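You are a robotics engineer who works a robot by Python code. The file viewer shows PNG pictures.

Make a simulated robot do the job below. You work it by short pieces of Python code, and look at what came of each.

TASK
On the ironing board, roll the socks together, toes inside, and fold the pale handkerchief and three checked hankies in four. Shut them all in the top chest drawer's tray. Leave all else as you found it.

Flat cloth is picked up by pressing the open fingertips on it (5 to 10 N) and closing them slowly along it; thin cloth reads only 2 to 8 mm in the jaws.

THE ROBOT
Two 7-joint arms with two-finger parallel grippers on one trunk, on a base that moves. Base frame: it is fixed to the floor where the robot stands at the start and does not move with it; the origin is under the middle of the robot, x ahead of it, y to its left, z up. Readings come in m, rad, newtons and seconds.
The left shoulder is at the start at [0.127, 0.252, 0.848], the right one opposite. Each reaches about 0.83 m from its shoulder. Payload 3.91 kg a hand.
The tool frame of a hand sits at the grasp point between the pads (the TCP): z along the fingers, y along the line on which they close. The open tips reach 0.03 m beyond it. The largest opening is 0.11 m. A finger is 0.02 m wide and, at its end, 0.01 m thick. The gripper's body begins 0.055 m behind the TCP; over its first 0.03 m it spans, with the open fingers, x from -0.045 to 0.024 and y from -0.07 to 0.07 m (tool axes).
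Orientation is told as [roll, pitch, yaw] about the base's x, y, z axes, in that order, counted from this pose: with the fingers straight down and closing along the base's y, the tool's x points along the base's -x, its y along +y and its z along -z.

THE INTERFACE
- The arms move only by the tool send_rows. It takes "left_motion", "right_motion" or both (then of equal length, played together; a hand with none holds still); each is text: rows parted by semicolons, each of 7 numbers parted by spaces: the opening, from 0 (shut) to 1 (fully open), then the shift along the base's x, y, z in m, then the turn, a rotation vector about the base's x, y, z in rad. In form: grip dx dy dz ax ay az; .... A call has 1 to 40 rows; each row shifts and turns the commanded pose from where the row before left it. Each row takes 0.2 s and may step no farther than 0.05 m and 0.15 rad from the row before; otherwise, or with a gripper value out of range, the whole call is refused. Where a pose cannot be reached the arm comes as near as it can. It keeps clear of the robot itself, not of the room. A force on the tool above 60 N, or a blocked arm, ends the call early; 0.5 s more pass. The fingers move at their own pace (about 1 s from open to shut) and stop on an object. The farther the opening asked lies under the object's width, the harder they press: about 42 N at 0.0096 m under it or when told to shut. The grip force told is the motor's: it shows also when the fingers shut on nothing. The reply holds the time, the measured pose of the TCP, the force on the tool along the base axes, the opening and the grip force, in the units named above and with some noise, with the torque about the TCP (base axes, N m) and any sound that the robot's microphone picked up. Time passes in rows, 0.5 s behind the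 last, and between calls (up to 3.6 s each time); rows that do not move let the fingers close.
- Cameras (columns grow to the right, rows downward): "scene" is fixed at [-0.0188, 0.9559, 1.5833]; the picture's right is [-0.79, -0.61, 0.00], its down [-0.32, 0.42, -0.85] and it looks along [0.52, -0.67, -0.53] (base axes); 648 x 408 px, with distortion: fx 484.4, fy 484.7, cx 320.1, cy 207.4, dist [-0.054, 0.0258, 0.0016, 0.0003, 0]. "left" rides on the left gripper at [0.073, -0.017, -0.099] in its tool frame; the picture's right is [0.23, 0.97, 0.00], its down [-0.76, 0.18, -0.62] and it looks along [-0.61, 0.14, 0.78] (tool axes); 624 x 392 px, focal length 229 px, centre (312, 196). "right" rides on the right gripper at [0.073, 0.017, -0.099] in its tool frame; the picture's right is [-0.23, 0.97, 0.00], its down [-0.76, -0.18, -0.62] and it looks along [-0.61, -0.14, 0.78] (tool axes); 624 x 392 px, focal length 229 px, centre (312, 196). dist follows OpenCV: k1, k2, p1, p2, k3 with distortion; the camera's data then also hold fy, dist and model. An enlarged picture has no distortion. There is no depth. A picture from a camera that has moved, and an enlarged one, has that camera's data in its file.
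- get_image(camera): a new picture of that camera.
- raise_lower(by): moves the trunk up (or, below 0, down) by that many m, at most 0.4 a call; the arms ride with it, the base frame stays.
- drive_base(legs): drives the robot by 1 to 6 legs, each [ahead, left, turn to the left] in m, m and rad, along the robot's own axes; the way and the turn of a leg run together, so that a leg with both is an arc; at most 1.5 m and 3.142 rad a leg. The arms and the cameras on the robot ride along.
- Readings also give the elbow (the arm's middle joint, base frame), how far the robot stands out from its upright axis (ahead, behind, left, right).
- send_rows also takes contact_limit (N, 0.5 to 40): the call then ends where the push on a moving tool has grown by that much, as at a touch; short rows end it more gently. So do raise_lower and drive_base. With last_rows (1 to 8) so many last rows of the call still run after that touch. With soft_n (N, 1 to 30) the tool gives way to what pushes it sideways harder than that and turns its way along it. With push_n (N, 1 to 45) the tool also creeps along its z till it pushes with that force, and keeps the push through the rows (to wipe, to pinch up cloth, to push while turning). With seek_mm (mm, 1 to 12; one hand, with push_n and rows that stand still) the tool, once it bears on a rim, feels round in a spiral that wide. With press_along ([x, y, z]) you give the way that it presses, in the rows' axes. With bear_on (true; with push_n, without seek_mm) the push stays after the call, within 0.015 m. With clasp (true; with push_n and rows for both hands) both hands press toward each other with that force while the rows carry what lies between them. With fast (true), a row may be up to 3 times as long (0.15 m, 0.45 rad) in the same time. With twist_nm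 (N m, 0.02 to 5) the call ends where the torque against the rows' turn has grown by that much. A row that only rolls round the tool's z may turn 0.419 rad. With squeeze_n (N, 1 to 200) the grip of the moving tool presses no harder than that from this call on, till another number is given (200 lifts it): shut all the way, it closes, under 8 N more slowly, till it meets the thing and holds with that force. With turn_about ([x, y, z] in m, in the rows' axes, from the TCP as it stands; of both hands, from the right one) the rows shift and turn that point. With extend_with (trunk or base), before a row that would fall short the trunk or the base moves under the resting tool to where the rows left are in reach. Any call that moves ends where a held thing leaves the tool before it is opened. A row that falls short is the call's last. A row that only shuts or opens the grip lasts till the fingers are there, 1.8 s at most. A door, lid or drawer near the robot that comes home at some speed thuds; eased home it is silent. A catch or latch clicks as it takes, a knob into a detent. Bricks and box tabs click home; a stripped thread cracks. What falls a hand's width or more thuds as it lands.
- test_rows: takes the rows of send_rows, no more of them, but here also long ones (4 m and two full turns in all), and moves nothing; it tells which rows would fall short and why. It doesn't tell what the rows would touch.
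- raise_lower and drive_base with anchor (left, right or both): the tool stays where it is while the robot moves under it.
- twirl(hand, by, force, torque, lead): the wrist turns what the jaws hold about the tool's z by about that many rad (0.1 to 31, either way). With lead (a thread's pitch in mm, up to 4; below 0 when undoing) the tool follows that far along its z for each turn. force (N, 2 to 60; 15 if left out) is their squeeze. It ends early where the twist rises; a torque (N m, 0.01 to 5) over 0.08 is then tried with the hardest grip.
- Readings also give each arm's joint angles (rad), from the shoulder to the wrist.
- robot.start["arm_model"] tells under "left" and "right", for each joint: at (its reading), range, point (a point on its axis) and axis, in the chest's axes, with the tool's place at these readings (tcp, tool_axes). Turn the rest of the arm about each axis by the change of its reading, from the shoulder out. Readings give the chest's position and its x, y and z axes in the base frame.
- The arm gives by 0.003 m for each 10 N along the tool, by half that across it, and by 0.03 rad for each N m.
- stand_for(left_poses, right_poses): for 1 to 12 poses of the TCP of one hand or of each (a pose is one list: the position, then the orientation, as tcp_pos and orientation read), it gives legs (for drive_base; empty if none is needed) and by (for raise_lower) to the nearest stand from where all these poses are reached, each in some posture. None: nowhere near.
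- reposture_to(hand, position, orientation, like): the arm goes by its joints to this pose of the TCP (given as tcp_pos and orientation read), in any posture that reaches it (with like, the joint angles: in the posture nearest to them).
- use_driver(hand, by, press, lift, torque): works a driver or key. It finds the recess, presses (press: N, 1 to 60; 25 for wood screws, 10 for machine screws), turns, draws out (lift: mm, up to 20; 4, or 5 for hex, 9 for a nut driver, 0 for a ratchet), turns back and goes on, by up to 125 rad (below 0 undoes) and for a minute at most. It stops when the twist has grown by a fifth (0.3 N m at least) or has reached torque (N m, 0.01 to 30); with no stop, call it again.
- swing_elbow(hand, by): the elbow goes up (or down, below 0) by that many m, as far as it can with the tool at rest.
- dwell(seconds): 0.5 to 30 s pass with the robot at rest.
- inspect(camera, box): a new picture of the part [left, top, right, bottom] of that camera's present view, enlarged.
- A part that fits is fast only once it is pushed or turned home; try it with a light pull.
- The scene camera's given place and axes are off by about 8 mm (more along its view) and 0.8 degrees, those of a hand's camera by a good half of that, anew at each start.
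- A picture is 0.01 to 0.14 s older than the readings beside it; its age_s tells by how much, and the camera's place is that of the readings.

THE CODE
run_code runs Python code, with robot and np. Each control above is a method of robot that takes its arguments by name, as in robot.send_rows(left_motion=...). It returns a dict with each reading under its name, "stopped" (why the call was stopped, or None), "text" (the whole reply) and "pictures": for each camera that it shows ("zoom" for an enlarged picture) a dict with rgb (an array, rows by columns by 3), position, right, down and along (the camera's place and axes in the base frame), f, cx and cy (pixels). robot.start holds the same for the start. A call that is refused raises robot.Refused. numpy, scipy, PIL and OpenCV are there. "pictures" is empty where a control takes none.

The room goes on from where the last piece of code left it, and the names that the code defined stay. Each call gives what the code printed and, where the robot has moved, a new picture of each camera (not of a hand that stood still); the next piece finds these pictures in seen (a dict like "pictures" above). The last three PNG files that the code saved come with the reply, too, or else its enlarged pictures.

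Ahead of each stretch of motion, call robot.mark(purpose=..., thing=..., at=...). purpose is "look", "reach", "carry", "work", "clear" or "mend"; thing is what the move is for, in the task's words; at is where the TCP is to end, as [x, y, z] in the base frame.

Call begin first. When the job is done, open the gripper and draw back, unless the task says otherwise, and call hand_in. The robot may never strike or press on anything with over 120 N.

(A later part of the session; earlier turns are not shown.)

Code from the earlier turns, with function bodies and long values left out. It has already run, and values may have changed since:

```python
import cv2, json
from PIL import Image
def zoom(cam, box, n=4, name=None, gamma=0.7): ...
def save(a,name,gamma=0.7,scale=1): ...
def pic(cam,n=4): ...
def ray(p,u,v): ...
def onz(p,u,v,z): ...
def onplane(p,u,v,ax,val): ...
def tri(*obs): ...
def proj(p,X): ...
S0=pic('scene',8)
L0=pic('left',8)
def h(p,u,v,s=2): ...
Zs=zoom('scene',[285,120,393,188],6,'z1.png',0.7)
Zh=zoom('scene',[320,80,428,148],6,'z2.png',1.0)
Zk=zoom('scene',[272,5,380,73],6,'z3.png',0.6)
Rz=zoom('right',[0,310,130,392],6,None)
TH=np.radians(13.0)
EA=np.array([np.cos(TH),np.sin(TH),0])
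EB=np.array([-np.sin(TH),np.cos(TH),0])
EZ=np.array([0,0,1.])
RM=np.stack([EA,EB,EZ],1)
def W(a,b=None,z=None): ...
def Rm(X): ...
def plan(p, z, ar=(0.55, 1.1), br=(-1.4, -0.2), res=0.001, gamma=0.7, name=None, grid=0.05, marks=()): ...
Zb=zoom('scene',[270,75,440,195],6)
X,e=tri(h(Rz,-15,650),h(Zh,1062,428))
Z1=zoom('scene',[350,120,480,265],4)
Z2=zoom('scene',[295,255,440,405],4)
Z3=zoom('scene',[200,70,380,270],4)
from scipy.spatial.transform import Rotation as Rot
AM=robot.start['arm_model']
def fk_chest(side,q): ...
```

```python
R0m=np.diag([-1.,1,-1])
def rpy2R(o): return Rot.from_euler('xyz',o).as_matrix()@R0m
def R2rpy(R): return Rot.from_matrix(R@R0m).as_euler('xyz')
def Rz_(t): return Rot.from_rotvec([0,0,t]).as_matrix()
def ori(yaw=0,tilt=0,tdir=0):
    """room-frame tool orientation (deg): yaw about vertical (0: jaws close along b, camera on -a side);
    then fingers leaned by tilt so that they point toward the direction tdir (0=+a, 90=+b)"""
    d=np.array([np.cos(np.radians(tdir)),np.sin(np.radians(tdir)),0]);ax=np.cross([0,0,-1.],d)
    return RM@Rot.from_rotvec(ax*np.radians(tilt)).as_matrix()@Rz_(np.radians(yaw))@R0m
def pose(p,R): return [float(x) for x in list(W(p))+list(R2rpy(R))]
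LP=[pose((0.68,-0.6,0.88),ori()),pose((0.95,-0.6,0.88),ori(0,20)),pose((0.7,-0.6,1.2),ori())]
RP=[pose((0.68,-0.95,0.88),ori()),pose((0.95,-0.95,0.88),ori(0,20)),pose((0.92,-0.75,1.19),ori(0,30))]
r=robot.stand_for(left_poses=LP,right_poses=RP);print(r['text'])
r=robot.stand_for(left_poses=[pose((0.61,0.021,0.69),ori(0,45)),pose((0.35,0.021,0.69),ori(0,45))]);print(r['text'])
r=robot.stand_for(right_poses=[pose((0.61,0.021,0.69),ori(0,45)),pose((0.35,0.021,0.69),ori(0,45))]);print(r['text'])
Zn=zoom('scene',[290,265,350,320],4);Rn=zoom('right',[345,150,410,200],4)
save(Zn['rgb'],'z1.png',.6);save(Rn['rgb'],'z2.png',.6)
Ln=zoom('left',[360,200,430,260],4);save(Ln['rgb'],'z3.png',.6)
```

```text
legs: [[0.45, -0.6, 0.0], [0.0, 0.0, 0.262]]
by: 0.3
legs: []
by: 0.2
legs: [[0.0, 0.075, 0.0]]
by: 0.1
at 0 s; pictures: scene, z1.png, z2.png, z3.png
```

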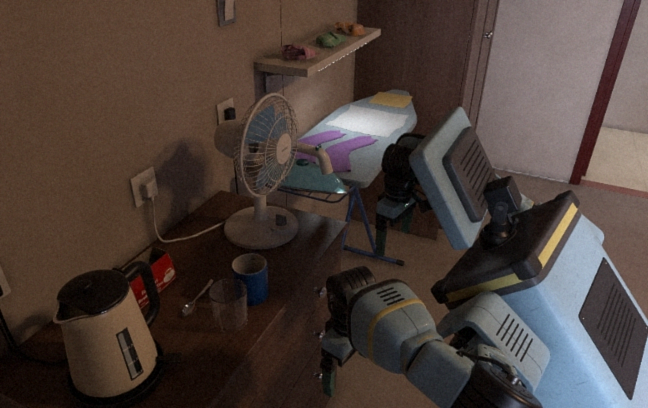

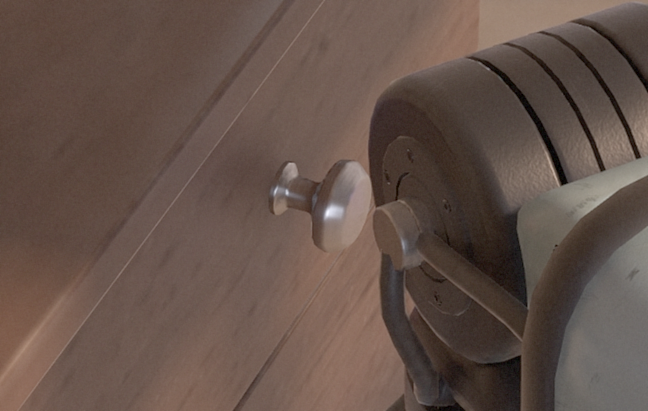

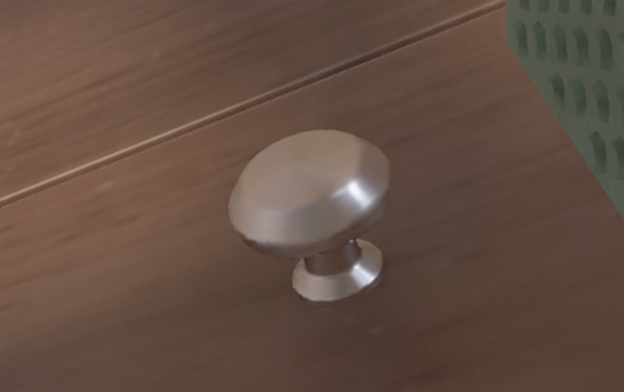

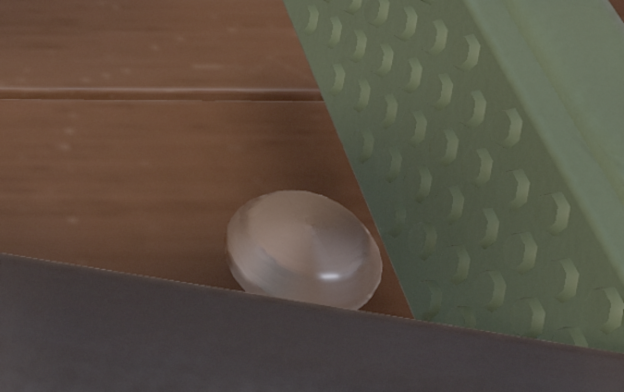

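```python
print(Rm(onz(Rn,310,192,0.69)),Rm(onz(Ln,303,250,0.69)),Rm(onz(Zn,341,205,0.69)))
X,e=tri((Rn,310,192),(Zn,341,205));print(Rm(X),e)
ST={'r':robot.start}
def upd(r):
    if 'left_tcp_pos' in r: ST['r']=r
    return r
def cur(s):
    r=ST['r'];return Rm(r[s+'_tcp_pos']),rpy2R(r[s+'_orientation'])
GR={'left':1.0,'right':1.0}
def show(r=None):
    r=r or ST['r']
    print('t',r['time_s'],'stopped',r['stopped'])
    for s in ('left','right'):
        R=RM.T@rpy2R(r[s+'_orientation'])
        print(s[0],Rm(r[s+'_tcp_pos']),'z',R[:,2].round(2),'y',R[:,1].round(2),'F',Rm(r[s+'_ft_force']).round(1),'w',r[s+'_width'],'g',r[s+'_gripper_force'],'q',np.round(r[s+'_joint angles'],2),'elb',Rm(r[s+'_elbow']).round(2))
    x,y,hd=r['robot x, y, heading']
    print('base',Rm([x,y,0])[:2],round(np.degrees(hd-TH),1),'chest',Rm(r['chest position']),'bow',round(np.degrees(np.arccos(min(1,r['chest axes'][2][2]))),1),'out',r['stands out'],'travel',r['trunk travel left (down, up)'])
    known=('time_s','left_','right_','trunk travel','robot x','stands out','chest ')
    ex=[l for l in r['text'].split('\n') if not l.startswith(known)]
    if ex: print('NOTE:',ex)
def leg_to(a,b,hd=0):
    x,y,h0=ST['r']['robot x, y, heading']
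    d=(W(a,b,0)-np.array([x,y,0]))[:2];dth=TH+np.radians(hd)-h0
    dl=Rz_(-h0)[:2,:2]@d
    if abs(dth)>1e-4:
        V=np.array([[np.sin(dth),-(1-np.cos(dth))],[1-np.cos(dth),np.sin(dth)]])/dth
        dl=np.linalg.solve(V,dl)
    return [float(dl[0]),float(dl[1]),float(dth)]
robot.mark(purpose='reach',thing='top chest drawer',at=list(W(0.61,0.021,0.69)))
print(leg_to(0.0,-0.15))
r=upd(robot.drive_base(legs=[leg_to(0.0,-0.15)]));show()
r=upd(robot.raise_lower(by=0.25,anchor='left'));show()
```

```text
[0.5996 0.0218 0.69  ] [0.6068 0.4546 0.69  ] [0.6034 0.0274 0.69  ]
[0.6054 0.0217 0.6836] [0.0009, 0.0009]
[0.01715402153695607, -0.14671984273041502, 0.22189280275926285]
t 2.0 stopped None
l [0.3313 0.263  0.8264] z [-0.  0. -1.] y [-0.  1.  0.] F [-0.2 -0.1  0.1] w 0.1101 g 0.1 q [ 1.34  2.27 -0.28  2.34  2.25 -1.44  0.43] elb [0.04 0.37 1.04]
r [ 0.4233 -0.066   0.916 ] z [-0. -0. -1.] y [ 0.  1. -0.] F [0.1 0.1 0.1] w 0.1101 g 0.0 q [ 2.8  -0.04 -1.27  1.47 -1.12  1.87 -1.49] elb [ 0.42 -0.36  1.  ]
base [-0.0035 -0.1448] -0.5 chest [ 0.1124 -0.1449  0.8621] bow 44.0 out [0.5, 0.32, 0.59, 0.31] travel [-0.116, 0.398]
t 6.4 stopped None
l [0.3312 0.2624 0.8259] z [ 0.  0. -1.] y [0. 1. 0.] F [-0.1 -0.2  0.3] w 0.1101 g 0.1 q [ 0.49  1.67 -0.35  2.31  1.38 -1.23  0.76] elb [0.1  0.44 1.12]
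r [ 0.4232 -0.0664  1.1653] z [-0. -0. -1.] y [ 0.  1. -0.] F [-0.1 -0.3  0.3] w 0.1101 g 0.0 q [ 2.43 -0.09 -1.18  1.29 -1.32  2.   -1.64] elb [ 0.38 -0.34  1.22]
base [-0.0034 -0.1451] -0.5 chest [ 0.0524 -0.1451  1.1131] bow 29.5 out [0.48, 0.3, 0.66, 0.31] travel [-0.366, 0.148]
at 6 s; pictures: scene, right, left
```

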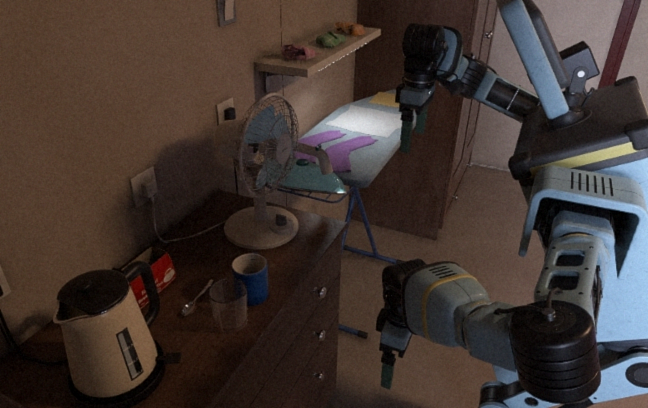

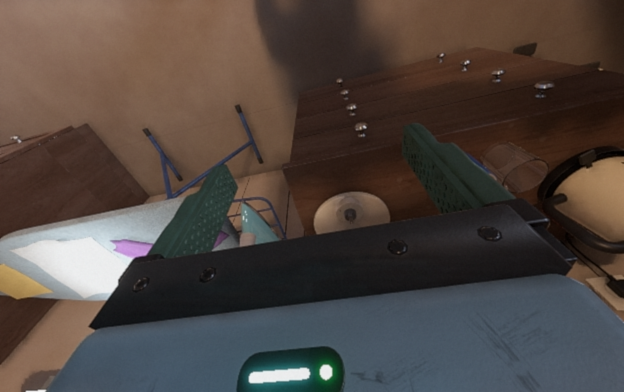

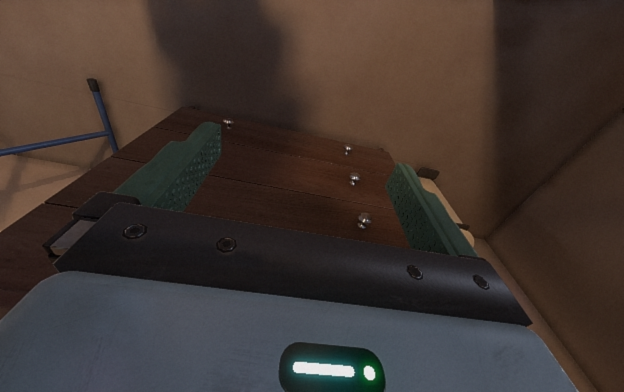

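```python
from scipy.interpolate import PchipInterpolator
from scipy.spatial.transform import Slerp
def samples(paths,step=0.04,astep=0.13,smooth=True,nseg=None,start=None):
    """paths: {side:[(p,R,g),...]} (None keeps the last). returns {side:[(p,R,g)] incl. start}"""
    full={}
    for s,w in paths.items():
        p,R=cur(s) if not(start and s in start) else start[s][:2]
        L=[(np.array(p,float),R,GR[s])]
        for x in w:
            x=tuple(x)+(None,)*(3-len(x))
            L.append((np.array(x[0],float) if x[0] is not None else L[-1][0],x[1] if x[1] is not None else L[-1][1],x[2] if x[2] is not None else L[-1][2]))
        full[s]=L
    m=len(next(iter(full.values())))-1
    steps=step if hasattr(step,'__len__') else [step]*m
    ns=[]
    for i in range(m):
        n=1
        for L in full.values():
            n=max(n,int(np.ceil(np.linalg.norm(L[i+1][0]-L[i][0])/steps[i]-1e-6)),int(np.ceil(Rot.from_matrix(L[i+1][1]@L[i][1].T).magnitude()/astep-1e-6)))
        if nseg and nseg[i]: n=max(n,nseg[i])
        ns.append(n)
    while True:
        T=np.concatenate([[0],np.cumsum(ns)]);tt=np.arange(T[-1]+1);out={};bad=None
        for s,L in full.items():
            P=np.array([l[0] for l in L])
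            Ps=PchipInterpolator(T,P)(tt) if smooth and m>1 else np.stack([np.interp(tt,T,P[:,k]) for k in range(3)],1)
            Rs=Slerp(T,Rot.from_matrix([l[1] for l in L]))(tt).as_matrix()
            Gs=np.interp(tt,T,[l[2] for l in L])
            out[s]=list(zip(Ps,Rs,Gs))
            d=np.linalg.norm(np.diff(Ps,axis=0),axis=1)
            if d.max()>0.0495: bad=int(np.searchsorted(T,np.argmax(d),side='right')-1)
        if bad is None: return out
        ns[bad]+=1
def torows(S):
    o=[]
    for (p0,R0,g0),(p1,R1,g1) in zip(S[:-1],S[1:]):
        d=W(p1-p0);a=Rot.from_matrix(R1@R0.T).as_rotvec()
        o.append('%.4f %.5f %.5f %.5f %.5f %.5f %.5f'%(min(1,max(0,g1)),*d,*a))
    return o
def test(left=None,right=None,**k):
    paths={s:w for s,w in (('left',left),('right',right)) if w}
    S=samples(paths,**k);rows={s+'_motion':torows(v) for s,v in S.items()}
    n=len(next(iter(rows.values())))
    if n>40:
        idx=np.unique(np.round(np.linspace(0,n,41)).astype(int))
        rows={s+'_motion':torows([v[i] for i in idx]) for s,v in S.items()}
    r=robot.test_rows(**{a:';'.join(b) for a,b in rows.items()});print('TEST',n,'rows:',r['text']);return r
def go(left=None,right=None,step=0.04,astep=0.13,smooth=True,nseg=None,hold=0,quiet=False,start=None,**kw):
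    paths={s:w for s,w in (('left',left),('right',right)) if w}
    S=samples(paths,step,astep,smooth,nseg,start)
    for s in S: S[s]+= [S[s][-1]]*hold
    return play(S,quiet,**kw)
def play(S,quiet=False,**kw):
    rows={s:torows(v) for s,v in S.items()}
    n=len(next(iter(rows.values())))
    for i in range(0,n,40):
        r=upd(robot.send_rows(**{s+'_motion':';'.join(v[i:i+40]) for s,v in rows.items()},**kw))
        for s in S: GR[s]=float(S[s][min(n,i+40)][2])
        if r['stopped']: break
    if not quiet: show(r)
    return r
def mark(pu,th,p): robot.mark(purpose=pu,thing=th,at=[float(x) for x in W(p)])
KN=np.array([0.607,0.022,0.686])
Rk=ori(0,50)
dk=RM.T@Rk[:,2]
test(left=[(KN-0.07*dk,Rk,0.65),(KN-0.012*dk,),(KN-0.012*dk-[0.28,0,0],)])
```

```text
TEST 28 rows: every row is in reach
at 6 s; pictures: scene
```

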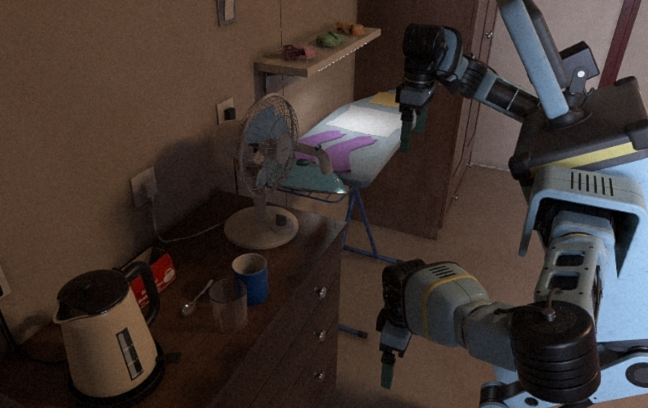

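```python
mark('reach','top chest drawer',KN-0.012*dk)
r=go(left=[(KN-0.075*dk,Rk,0.6)])
Lk=zoom('left',[200,60,400,230],3);save(Lk['rgb'],'z1.png',.6)
Zn2=zoom('scene',[290,255,380,320],3);save(Zn2['rgb'],'z2.png',.6)
print(proj(Lk,W(KN)),proj(Zn2,W(KN)))
```

```text
t 9.3 stopped None
l [0.5495 0.0231 0.7341] z [ 0.76  0.01 -0.65] y [-0.  1.  0.] F [ 0.  -0.3  0.1] w 0.0662 g 0.0 q [ 0.88  0.51 -0.82  1.9  -0.08 -1.21  0.97] elb [0.2  0.25 0.83]
r [ 0.423  -0.0665  1.1658] z [-0. -0. -1.] y [ 0.  1. -0.] F [-0.2 -0.1  0.2] w 0.1101 g 0.0 q [ 2.43 -0.09 -1.18  1.29 -1.31  2.   -1.64] elb [ 0.38 -0.34  1.22]
base [-0.0034 -0.1451] -0.5 chest [ 0.0527 -0.1452  1.1122] bow 29.6 out [0.58, 0.3, 0.47, 0.31] travel [-0.366, 0.148]
NOTE: ["left joints allow a turn about the tool's z of: [5.411, -2.094]"]
[333.5009 172.272 ] [240.8705 233.2796]
at 9 s; pictures: scene, left, z1.png, z2.png
```

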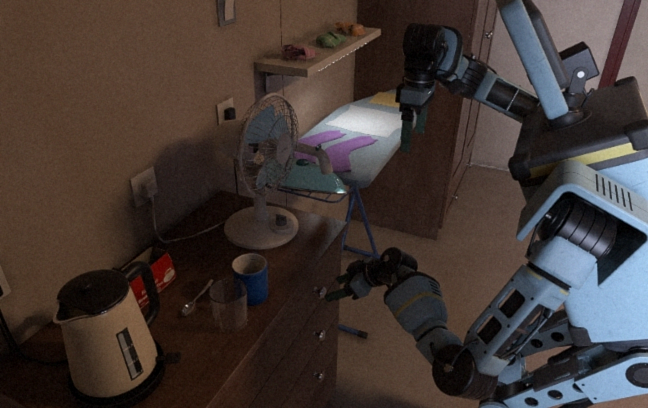

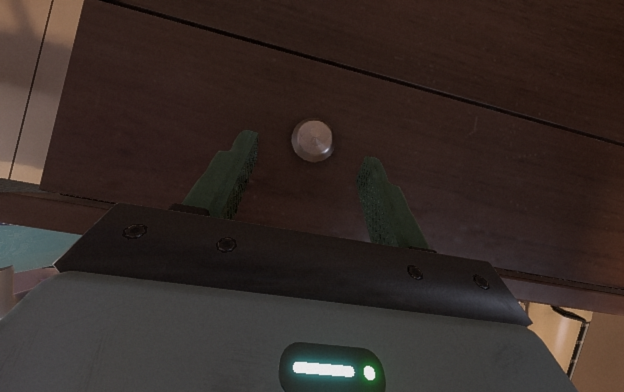

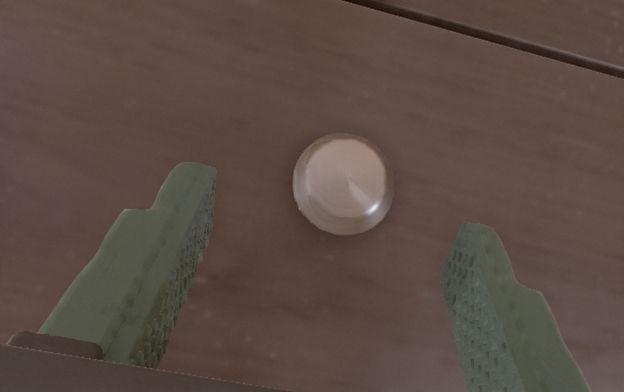

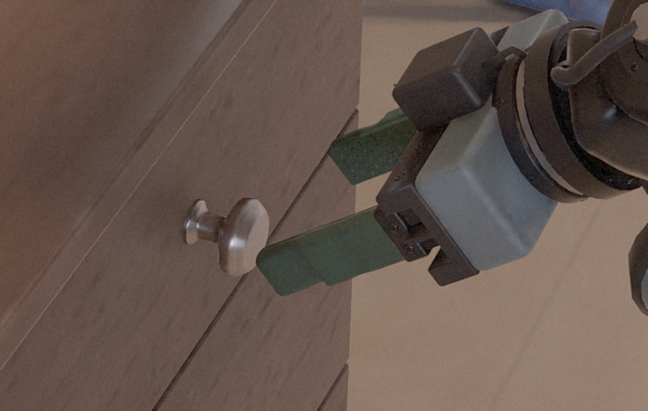

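```python
X,e=tri((Lk,343,184),(Rn,310,192),(Zn2,241,236));print(Rm(X),e)
X2,e=tri((Lk,343,184),(Rn,310,192));print(Rm(X2),e)
o,d=ray(Lk,343,184);print('diam',101/Lk['f']*np.linalg.norm(X2-o))
KN=Rm(X2)
G=KN-0.014*dk
r=go(left=[(G,Rk,0.55)],step=0.02)
r=go(left=[(G,Rk,0.0)],start={'left':cur('left')},squeeze_n=60)
```

```text
[0.6039 0.0243 0.6882] [0.0023, 0.0035, 0.002]
[0.5977 0.0233 0.6922] [0.0016, 0.0016]
diam 0.03411728721201671
t 10.8 stopped None
l [0.5869 0.0229 0.7011] z [ 0.76 -0.   -0.64] y [-0.  1. -0.] F [-0.1  0.   0.3] w 0.0602 g 0.0 q [ 0.92  0.45 -0.82  1.69 -0.08 -1.06  0.96] elb [0.21 0.23 0.83]
r [ 0.4231 -0.0665  1.1658] z [-0. -0. -1.] y [ 0.  1. -0.] F [-0.  -0.2  0.3] w 0.1101 g 0.1 q [ 2.43 -0.09 -1.18  1.29 -1.31  2.   -1.64] elb [ 0.38 -0.34  1.22]
base [-0.0034 -0.1451] -0.5 chest [ 0.0527 -0.1453  1.1122] bow 29.6 out [0.62, 0.3, 0.45, 0.31] travel [-0.366, 0.148]
NOTE: ["left joints allow a turn about the tool's z of: [5.411, -2.269]"]
t 11.6 stopped None
l [0.5871 0.026  0.702 ] z [ 0.77  0.   -0.64] y [-0.  1.  0.] F [-0.8  4.6  0.5] w 0.0342 g 42.1 q [ 0.92  0.46 -0.82  1.69 -0.08 -1.06  0.96] elb [0.21 0.23 0.83]
r [ 0.423  -0.066   1.1658] z [-0. -0. -1.] y [ 0.  1. -0.] F [-0.5  0.2  0.1] w 0.1101 g 0.0 q [ 2.43 -0.09 -1.18  1.29 -1.31  2.   -1.64] elb [ 0.38 -0.34  1.22]
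base [-0.0034 -0.145 ] -0.5 chest [ 0.0527 -0.1449  1.1122] bow 29.6 out [0.62, 0.3, 0.46, 0.31] travel [-0.366, 0.148]
NOTE: ["left joints allow a turn about the tool's z of: [5.411, -2.269]"]
at 12 s; pictures: scene, left
```

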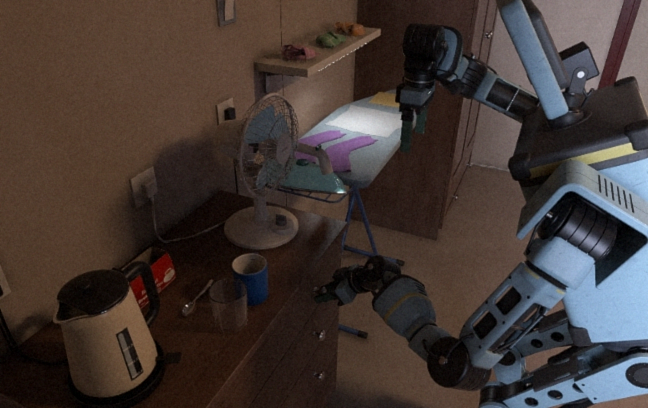

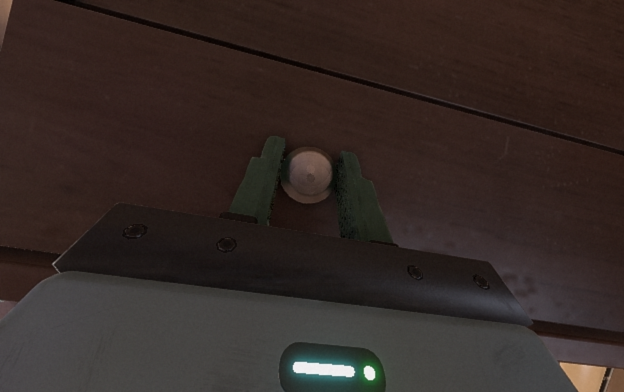

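```python
p,R=cur('left')
mark('work','top chest drawer',p-[0.22,0,0])
r=go(left=[(p-[0.01,0,0],),(p-[0.20,0,0],),(p-[0.22,0,0],)],step=[0.005,0.02,0.01],smooth=False,soft_n=6)
Zd=zoom('scene',[230,200,450,408],4);save(Zd['rgb'],'z1.png',.5,2)
```

```text
t 14.8 stopped None
l [0.3733 0.025  0.702 ] z [ 0.78  0.   -0.63] y [0. 1. 0.] F [14.2  2.   0. ] w 0.0342 g 41.7 q [ 0.38  0.62 -0.85  2.25 -0.5  -1.22  1.11] elb [0.05 0.28 0.82]
r [ 0.424  -0.0666  1.1656] z [-0.01 -0.   -1.  ] y [ 0.  1. -0.] F [-0.4 -0.2 -0.2] w 0.1101 g 0.1 q [ 2.43 -0.09 -1.18  1.29 -1.31  2.   -1.64] elb [ 0.38 -0.34  1.22]
base [-0.0034 -0.1451] -0.5 chest [ 0.0536 -0.1451  1.1121] bow 29.6 out [0.48, 0.3, 0.5, 0.31] travel [-0.366, 0.148]
NOTE: ["left joints allow a turn about the tool's z of: [5.411, -2.094]"]
at 15 s; pictures: scene, left, z1.png
```

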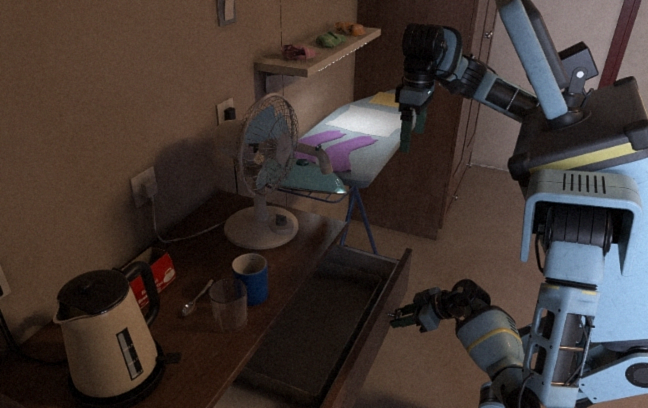

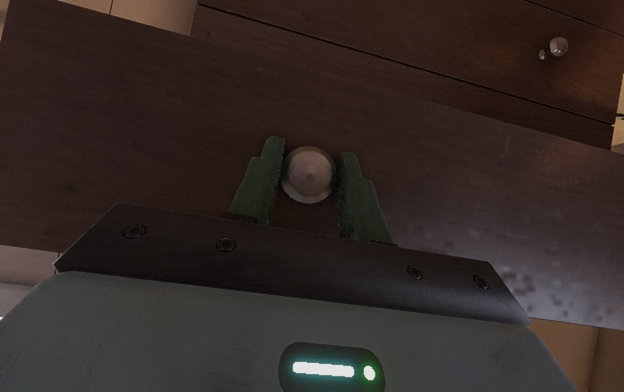

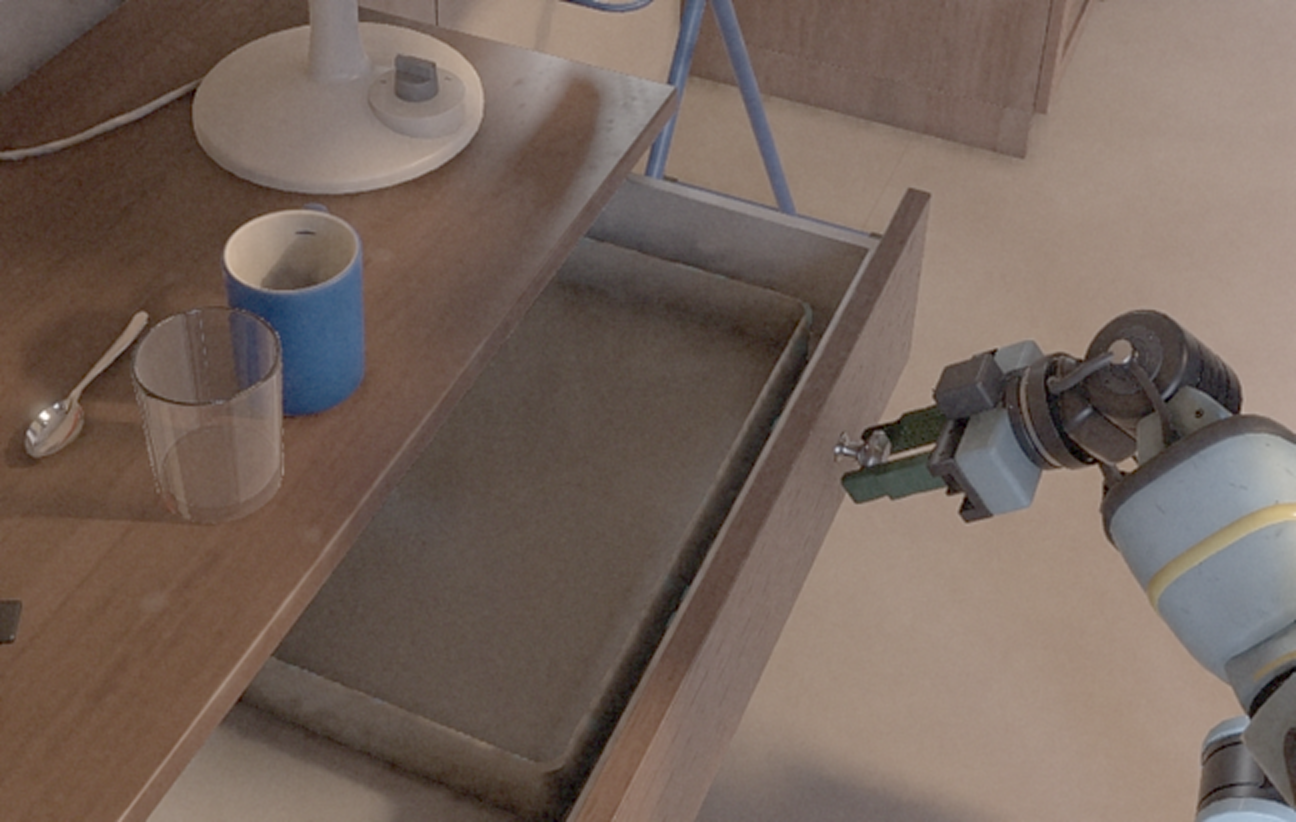

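```python
for z in (0.64,0.66,0.68):
    print(z,[Rm(onz(*h(Zd,u,v),z)) for u,v in ((808,302),(558,770),(590,238),(272,656))])
print('front top',[Rm(onz(*h(Zd,920,190),z)) for z in (0.76,0.77,0.78)])
Zt=zoom('scene',[420,280,648,408],3);save(Zt['rgb'],'z1.png',.5,2)
S1=pic('scene',2)
for b in (-0.05,-0.1,-0.15):
    o,d=ray(S1,485,402);o=Rm(o);d=Rm(d);print(b,o+d*(b-o[1])/d[1])
```

```text
0.64 [array([ 0.4942, -0.1587,  0.64  ]), array([0.4941, 0.2978, 0.64  ]), array([ 0.6777, -0.1615,  0.64  ]), array([0.6882, 0.2966, 0.64  ])]
0.66 [array([ 0.4879, -0.1355,  0.66  ]), array([0.4878, 0.3113, 0.66  ]), array([ 0.6675, -0.1383,  0.66  ]), array([0.6777, 0.3102, 0.66  ])]
0.68 [array([ 0.4816, -0.1123,  0.68  ]), array([0.4815, 0.3248, 0.68  ]), array([ 0.6573, -0.115 ,  0.68  ]), array([0.6673, 0.3237, 0.68  ])]
front top [array([ 0.4221, -0.1716,  0.76  ]), array([ 0.4193, -0.1581,  0.77  ]), array([ 0.4166, -0.1447,  0.78  ])]
-0.05 [ 0.1268 -0.05    0.3868]
-0.1 [ 0.1233 -0.1     0.3261]
-0.15 [ 0.1198 -0.15    0.2654]
at 15 s; pictures: z1.png
```

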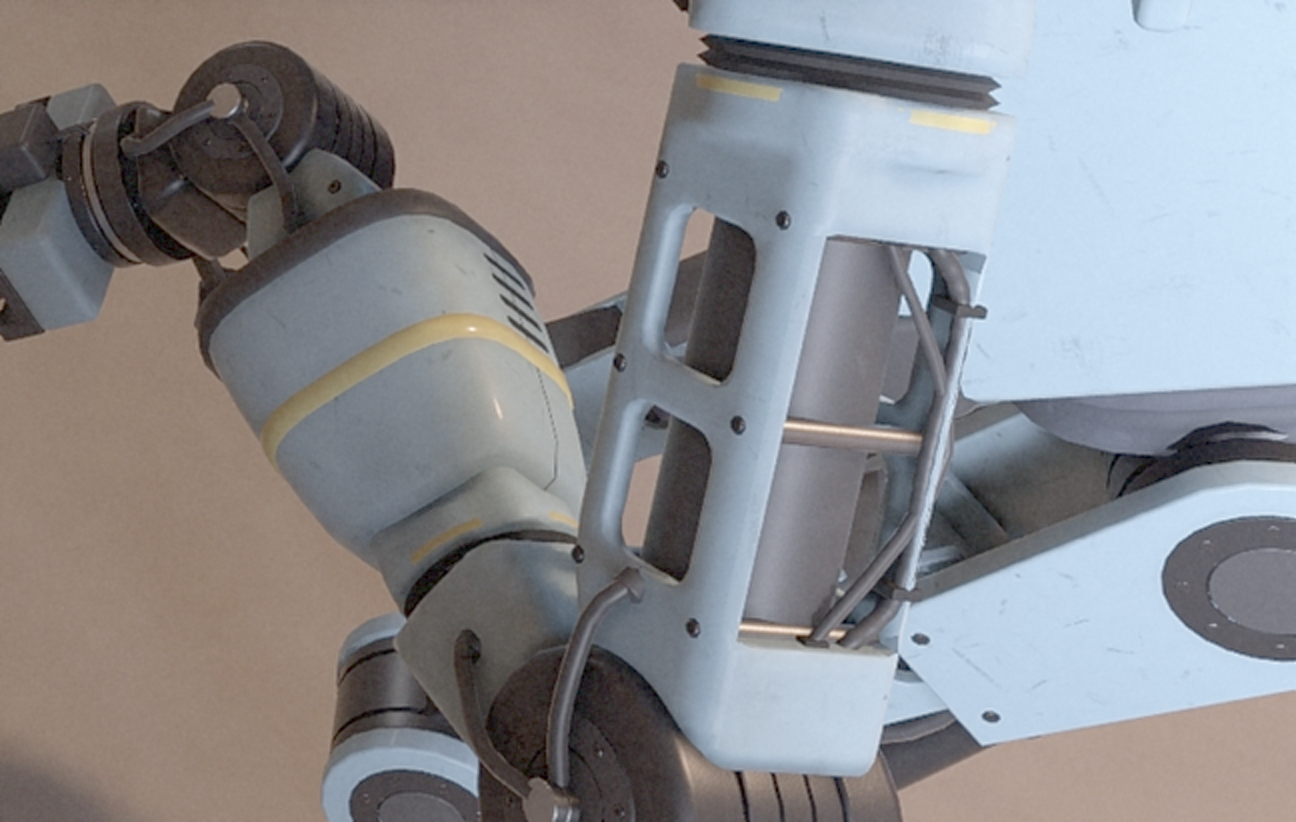

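```python
p,R=cur('left')
t=test(left=[(p-[0.09,0,0],)],step=0.015)
if 'every row' in t['text']:
    mark('work','top chest drawer',p-[0.09,0,0])
    r=go(left=[(p-[0.09,0,0],)],step=0.01,contact_limit=10)
Zd=zoom('scene',[230,200,450,408],4);save(Zd['rgb'],'z1.png',.5,2)
```

```text
TEST 6 rows: every row is in reach
t 18.8 stopped None
l [0.2835 0.0248 0.7019] z [ 0.78  0.   -0.63] y [0. 1. 0.] F [13.7  1.1  0.3] w 0.0342 g 42.0 q [ 0.15  0.68 -0.92  2.37 -0.76 -1.23  1.22] elb [-0.01  0.3   0.84]
r [ 0.4241 -0.0667  1.1655] z [-0.01 -0.   -1.  ] y [ 0.  1. -0.] F [-0.2  0.   0.3] w 0.1101 g 0.1 q [ 2.43 -0.1  -1.18  1.29 -1.31  2.   -1.64] elb [ 0.37 -0.34  1.22]
base [-0.0034 -0.1451] -0.5 chest [ 0.0539 -0.1449  1.1114] bow 29.7 out [0.48, 0.3, 0.52, 0.31] travel [-0.366, 0.148]
NOTE: ["left joints allow a turn about the tool's z of: [5.411, -1.92]"]
at 19 s; pictures: scene, left, z1.png
```

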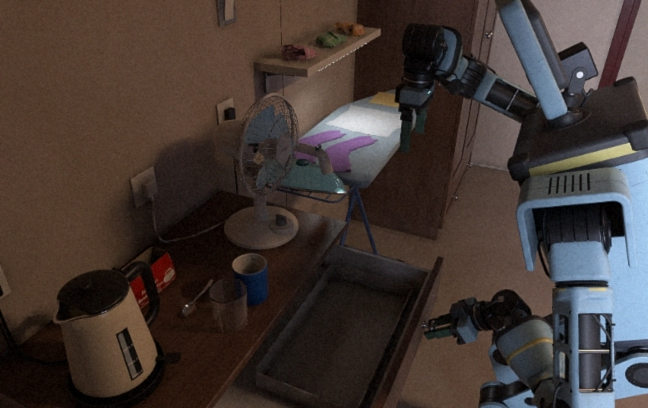

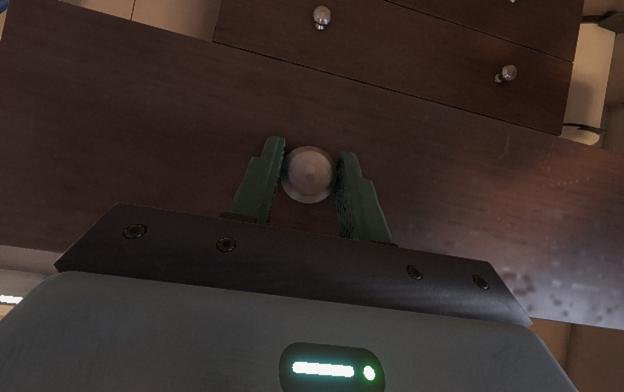

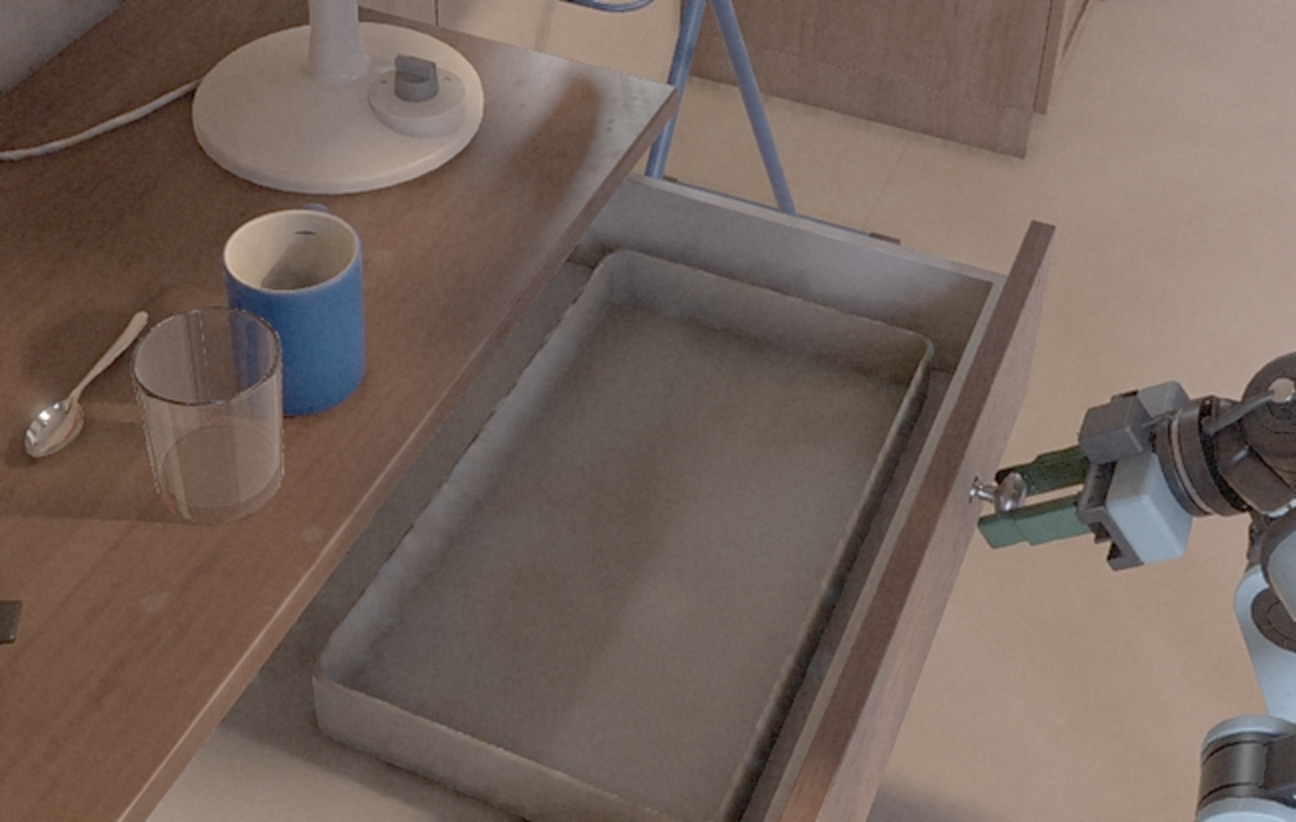

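```python
Rb=zoom('right',[0,190,170,310],4);save(Rb['rgb'],'z1.png',1,2)
Rt=zoom('right',[200,10,480,200],4);save(Rt['rgb'],'z2.png',.5,2)
Ri=zoom('right',[190,160,400,270],4);save(Ri['rgb'],'z3.png',.6,2)
```

```text
at 19 s; pictures: z1.png, z2.png, z3.png
```

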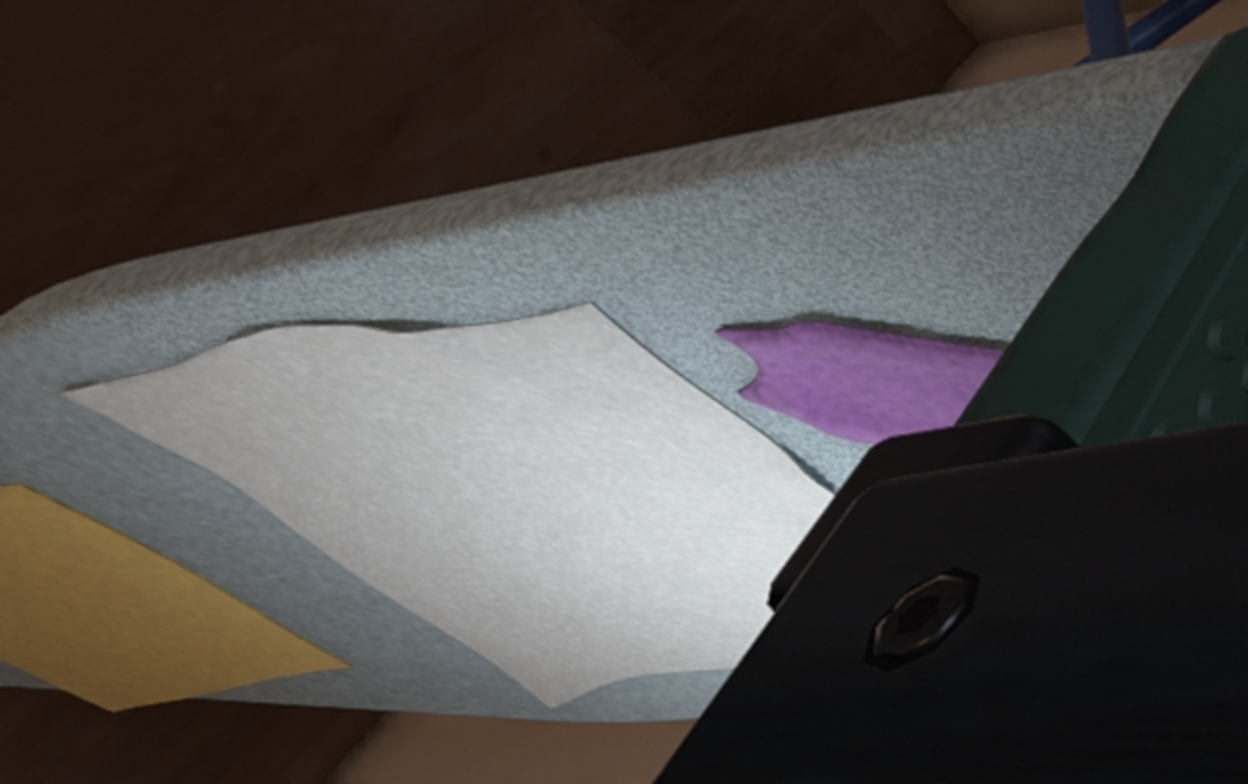

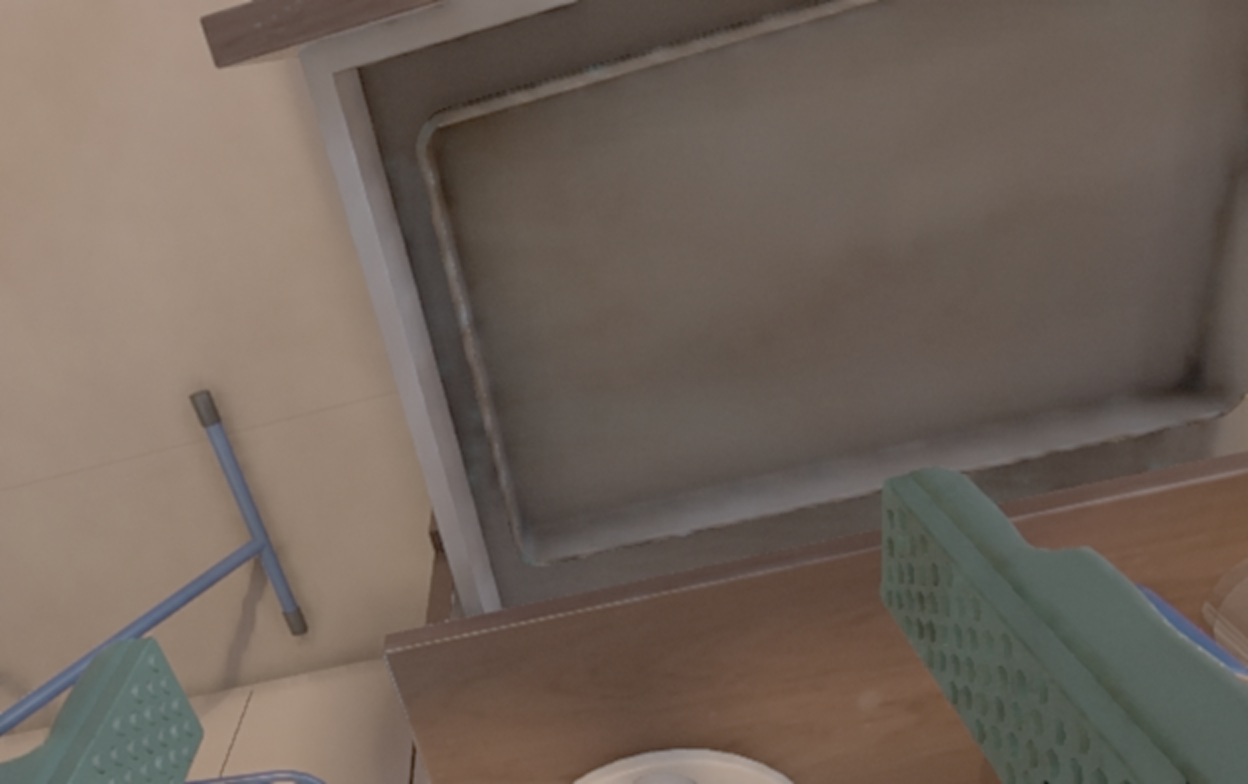

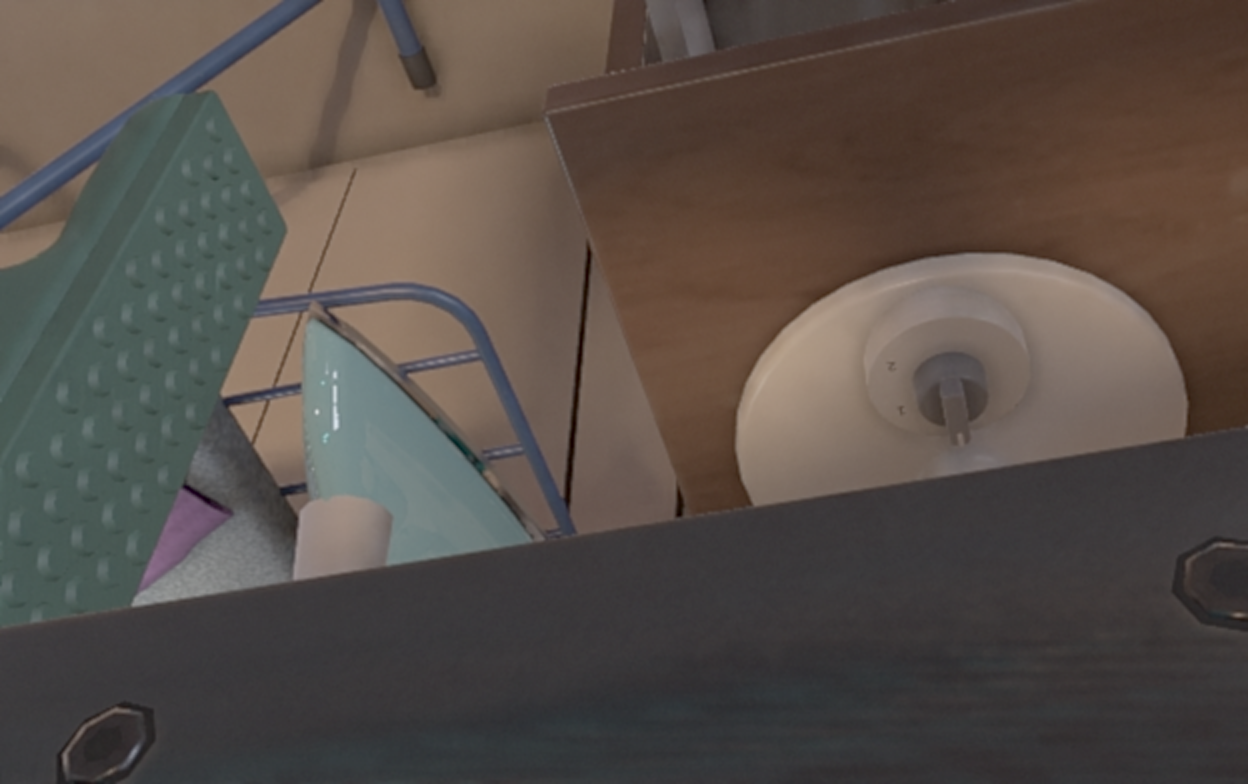

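```python
PAIRS=dict(hk_nl=(h(Rb,592,304),h(Zh,815,694)),hk_nr=(h(Rb,65,393),h(Zh,1062,428)),hk_fr=(h(Rb,553,708),h(Zh,363,301)),
 y_fl=(h(Rb,350,665),h(Zh,579,271)),y_fr=(h(Rb,113,712),h(Zh,702,145)),y_nl=(h(Rb,18,485),h(Zh,1003,333)),
 toe1=(h(Rb,717,329),h(Zs,1118,241)),toe2=(h(Rb,738,391),h(Zs,1031,196)),
 chest=(h(Rt,386,652),h(Zd,676,87)),tray1=(h(Rt,428,125),h(Zd,930,342)),tray2=(h(Rt,532,562),h(Zd,614,252)),tray3=(h(Rt,1236,408),h(Zd,315,675)),
 dfront=(h(Rt,200,18),h(Zd,1055,227)),iron=(h(Ri,315,308),h(Z3,880,505)))
for k,v in PAIRS.items():
    X,e=tri(*v);print(k,Rm(X),e)
```

```text
hk_nl [ 0.6936 -0.8034  0.8054] [0.0082, 0.0082]
hk_nr [ 0.6928 -1.1109  0.7964] [0.0125, 0.0125]
hk_fr [ 0.9429 -1.0346  0.8347] [0.013, 0.013]
y_fl [ 0.8795 -1.1004  0.8353] [0.0137, 0.0137]
y_fr [ 0.8663 -1.2139  0.854 ] [0.0159, 0.0159]
y_nl [ 0.7221 -1.1345  0.8237] [0.0144, 0.0144]
toe1 [ 0.7198 -0.758   0.808 ] [0.0074, 0.0074]
toe2 [ 0.7556 -0.7742  0.8119] [0.0079, 0.0079]
chest [ 0.619  -0.1892  0.784 ] [0.0005, 0.0005]
tray1 [ 0.3842 -0.1006  0.6854] [0.0033, 0.0033]
tray2 [ 0.6307 -0.1018  0.684 ] [0.0011, 0.0011]
tray3 [0.6303 0.3304 0.6864] [0.0034, 0.0034]
dfront [ 0.322  -0.1778  0.754 ] [0.003, 0.003]
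iron [ 0.6726 -0.3096  0.8105] [0.0017, 0.0017]
at 19 s; pictures: none, as the robot has not moved
```

```python
from scipy.optimize import least_squares
def chest_now():
    r=ST['r'];return np.array(r['chest position']),np.array(r['chest axes']).T
def chest_at(a,b,hd=0,dz=0):
    r=ST['r'];c,C=chest_now();x,y,h0=r['robot x, y, heading']
    Rr=Rz_(TH+np.radians(hd)-h0)
    return W(a,b,dz)+Rr@(c-[x,y,0]),Rr@C
def fk(side,q,ch=None):
    c,C=ch or chest_now();p,R,pts,axs=fk_chest(side,q)
    return Rm(c+C@p),C@R,Rm(c+pts@C.T)
def ik(side,p,R,q0,ch=None,wq=0.003,elb=None):
    rg=np.array(AM[side]['range']);q0=np.clip(q0,rg[:,0]+1e-3,rg[:,1]-1e-3)
    def f(q):
        P,Q,pts=fk(side,q,ch)
        e=[P-p,0.3*Rot.from_matrix(Q@R.T).as_rotvec(),wq*(q-q0)]
        if elb is not None: e.append([0.05*(pts[3][2]-elb)])
        return np.concatenate(e)
    s=least_squares(f,q0,bounds=(rg[:,0],rg[:,1]))
    P,Q,pts=fk(side,s.x,ch)
    return s.x,float(np.linalg.norm(P-p)),float(Rot.from_matrix(Q@R.T).magnitude()),pts
print(fk('left',ST['r']['left_joint angles'])[0],cur('left')[0])
QN=np.array([0.9,0.9,-0.8,1.5,0.3,-1.2,0.8])
ch=chest_at(0.25,-0.62)
for s,p,R in (('left',(0.87,-0.45,0.85),ori(25,20,25)),('right',(0.87,-0.70,0.85),ori(-27,20,-27)),('left',(0.68,-0.45,1.05),ori(0,0)),('right',(0.68,-0.75,1.05),ori(0,0)),('right',(0.95,-1.0,0.85),ori(0,25))):
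    for el in (0.95,1.05,1.15):
        q,e,ea,pts=ik(s,np.array(p),R,QN,ch,elb=el);print(s,p,q.round(2),round(e,4),round(ea,3),'elb',pts[3].round(2),'wr',pts[5].round(2))
```

```text
[0.2841 0.0248 0.7022] [0.2835 0.0248 0.7019]
left (0.87, -0.45, 0.85) [ 1.5   0.36 -0.9   1.53  0.62 -1.81  1.19] 0.0 0.0 elb [ 0.6  -0.27  0.94] wr [ 0.81 -0.48  1.03]
left (0.87, -0.45, 0.85) [ 1.79  0.49 -1.35  1.53  0.96 -1.58  1.42] 0.0 0.0 elb [ 0.62 -0.24  1.02] wr [ 0.81 -0.48  1.03]
left (0.87, -0.45, 0.85) [ 2.1   0.49 -1.81  1.53  1.24 -1.32  1.55] 0.0001 0.0 elb [ 0.63 -0.24  1.1 ] wr [ 0.81 -0.48  1.03]
right (0.87, -0.7, 0.85) [ 1.53  0.13 -0.91  1.38  0.51 -1.85  1.28] 0.0 0.0 elb [ 0.62 -0.89  0.94] wr [ 0.81 -0.67  1.03]
right (0.87, -0.7, 0.85) [ 1.81  0.26 -1.37  1.38  0.93 -1.63  1.53] 0.0 0.0 elb [ 0.64 -0.93  1.02] wr [ 0.81 -0.67  1.03]
right (0.87, -0.7, 0.85) [ 2.1   0.26 -1.81  1.38  1.27 -1.36  1.67] 0.0001 0.0 elb [ 0.65 -0.93  1.1 ] wr [ 0.81 -0.67  1.03]
left (0.68, -0.45, 1.05) [ 2.05  0.66 -1.07  2.03  1.76 -2.01  1.4 ] 0.0004 0.001 elb [ 0.6  -0.18  1.1 ] wr [ 0.68 -0.45  1.24]
left (0.68, -0.45, 1.05) [ 2.05  0.66 -1.07  2.02  1.76 -2.01  1.4 ] 0.0002 0.001 elb [ 0.6  -0.18  1.1 ] wr [ 0.68 -0.45  1.24]
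left (0.68, -0.45, 1.05) [ 2.14  0.69 -1.19  2.02  1.8  -1.93  1.38] 0.0001 0.0 elb [ 0.6  -0.18  1.13] wr [ 0.68 -0.45  1.24]
right (0.68, -0.75, 1.05) [ 2.05  0.55 -1.08  1.99  1.74 -2.01  1.47] 0.0004 0.001 elb [ 0.62 -1.02  1.1 ] wr [ 0.68 -0.75  1.24]
right (0.68, -0.75, 1.05) [ 2.05  0.55 -1.09  1.99  1.74 -2.01  1.47] 0.0002 0.001 elb [ 0.62 -1.02  1.11] wr [ 0.68 -0.75  1.24]
right (0.68, -0.75, 1.05) [ 2.14  0.58 -1.19  1.99  1.79 -1.92  1.45] 0.0001 0.0 elb [ 0.62 -1.03  1.13] wr [ 0.68 -0.75  1.24]
right (0.95, -1.0, 0.85) [ 1.47  0.59 -0.58  1.18  0.75 -1.43  0.21] 0.0001 0.0 elb [ 0.57 -1.04  0.96] wr [ 0.87 -1.    1.02]
right (0.95, -1.0, 0.85) [ 1.71  0.76 -1.13  1.18  1.09 -1.21  0.38] 0.0 0.0 elb [ 0.57 -1.08  1.02] wr [ 0.87 -1.    1.02]
right (0.95, -1.0, 0.85) [ 2.01  0.79 -1.69  1.18  1.39 -0.99  0.47] 0.0001 0.0 elb [ 0.58 -1.09  1.08] wr [ 0.87 -1.    1.02]
at 19 s; pictures: none, as the robot has not moved
```

```python
p,R=cur('left')
mark('clear','top chest drawer',(0.36,0.02,0.95))
r=go(left=[(p,R,0.5),(p+[-0.01,0,0.04],R,0.5),(p+[0.0,0,0.13],ori(0,35),0.5),((0.37,0.02,0.94),ori(0,10),0.45)],nseg=[2,0,0,0],quiet=True)
mark('reach','socks',(0.62,-0.45,1.06))
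r=upd(robot.raise_lower(by=0.12));show()
q,e,ea,pts=ik('right',np.array((0.37,-0.30,1.06)),ori(0,10),QN,elb=1.12);print(q,e,ea,pts[3])
P=pose((0.37,-0.30,1.06),ori(0,10))
mark('reach','socks',(0.62,-0.77,1.06))
r=upd(robot.reposture_to(hand='right',position=P[:3],orientation=P[3:],like=[float(x) for x in q]));show()
```

```text
t 23.6 stopped None
l [0.2673 0.0231 0.86  ] z [ 0.77  0.   -0.64] y [0. 1. 0.] F [-0.1 -0.2  0.8] w 0.055 g 0.1 q [ 0.03  0.7  -0.96  2.43 -0.61 -1.35  1.17] elb [-0.01  0.3   0.96]
r [ 0.4253 -0.067   1.2839] z [-0.01 -0.   -1.  ] y [ 0.  1. -0.] F [-0.1 -0.5  0. ] w 0.1101 g 0.1 q [ 2.15 -0.12 -1.24  1.12 -1.37  1.97 -1.81] elb [ 0.33 -0.33  1.35]
base [-0.0034 -0.1451] -0.5 chest [ 0.0068 -0.1449  1.2382] bow 13.9 out [0.47, 0.28, 0.52, 0.31] travel [-0.486, 0.028]
[ 1.3245  0.6251 -0.9834  2.2616  1.2367 -2.0071  1.3962] 6.864627503271331e-05 0.00012440699478892517 [ 0.2824 -0.5732  1.1147]
t 29.8 stopped None
l [0.2679 0.0231 0.8617] z [ 0.77  0.   -0.64] y [0. 1. 0.] F [-0.1 -0.1  0. ] w 0.055 g 0.0 q [ 0.03  0.69 -0.96  2.43 -0.61 -1.36  1.16] elb [-0.01  0.3   0.96]
r [ 0.3704 -0.3002  1.0605] z [ 0.17 -0.   -0.99] y [0. 1. 0.] F [-0.2  0.1  0.2] w 0.1101 g 0.0 q [ 1.53  0.71 -1.2   2.26  1.34 -1.83  1.46] elb [ 0.29 -0.59  1.17]
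base [-0.0034 -0.1451] -0.5 chest [ 0.0071 -0.1449  1.2373] bow 14.0 out [0.41, 0.28, 0.52, 0.52] travel [-0.486, 0.028]
at 30 s; pictures: scene, right, left
```

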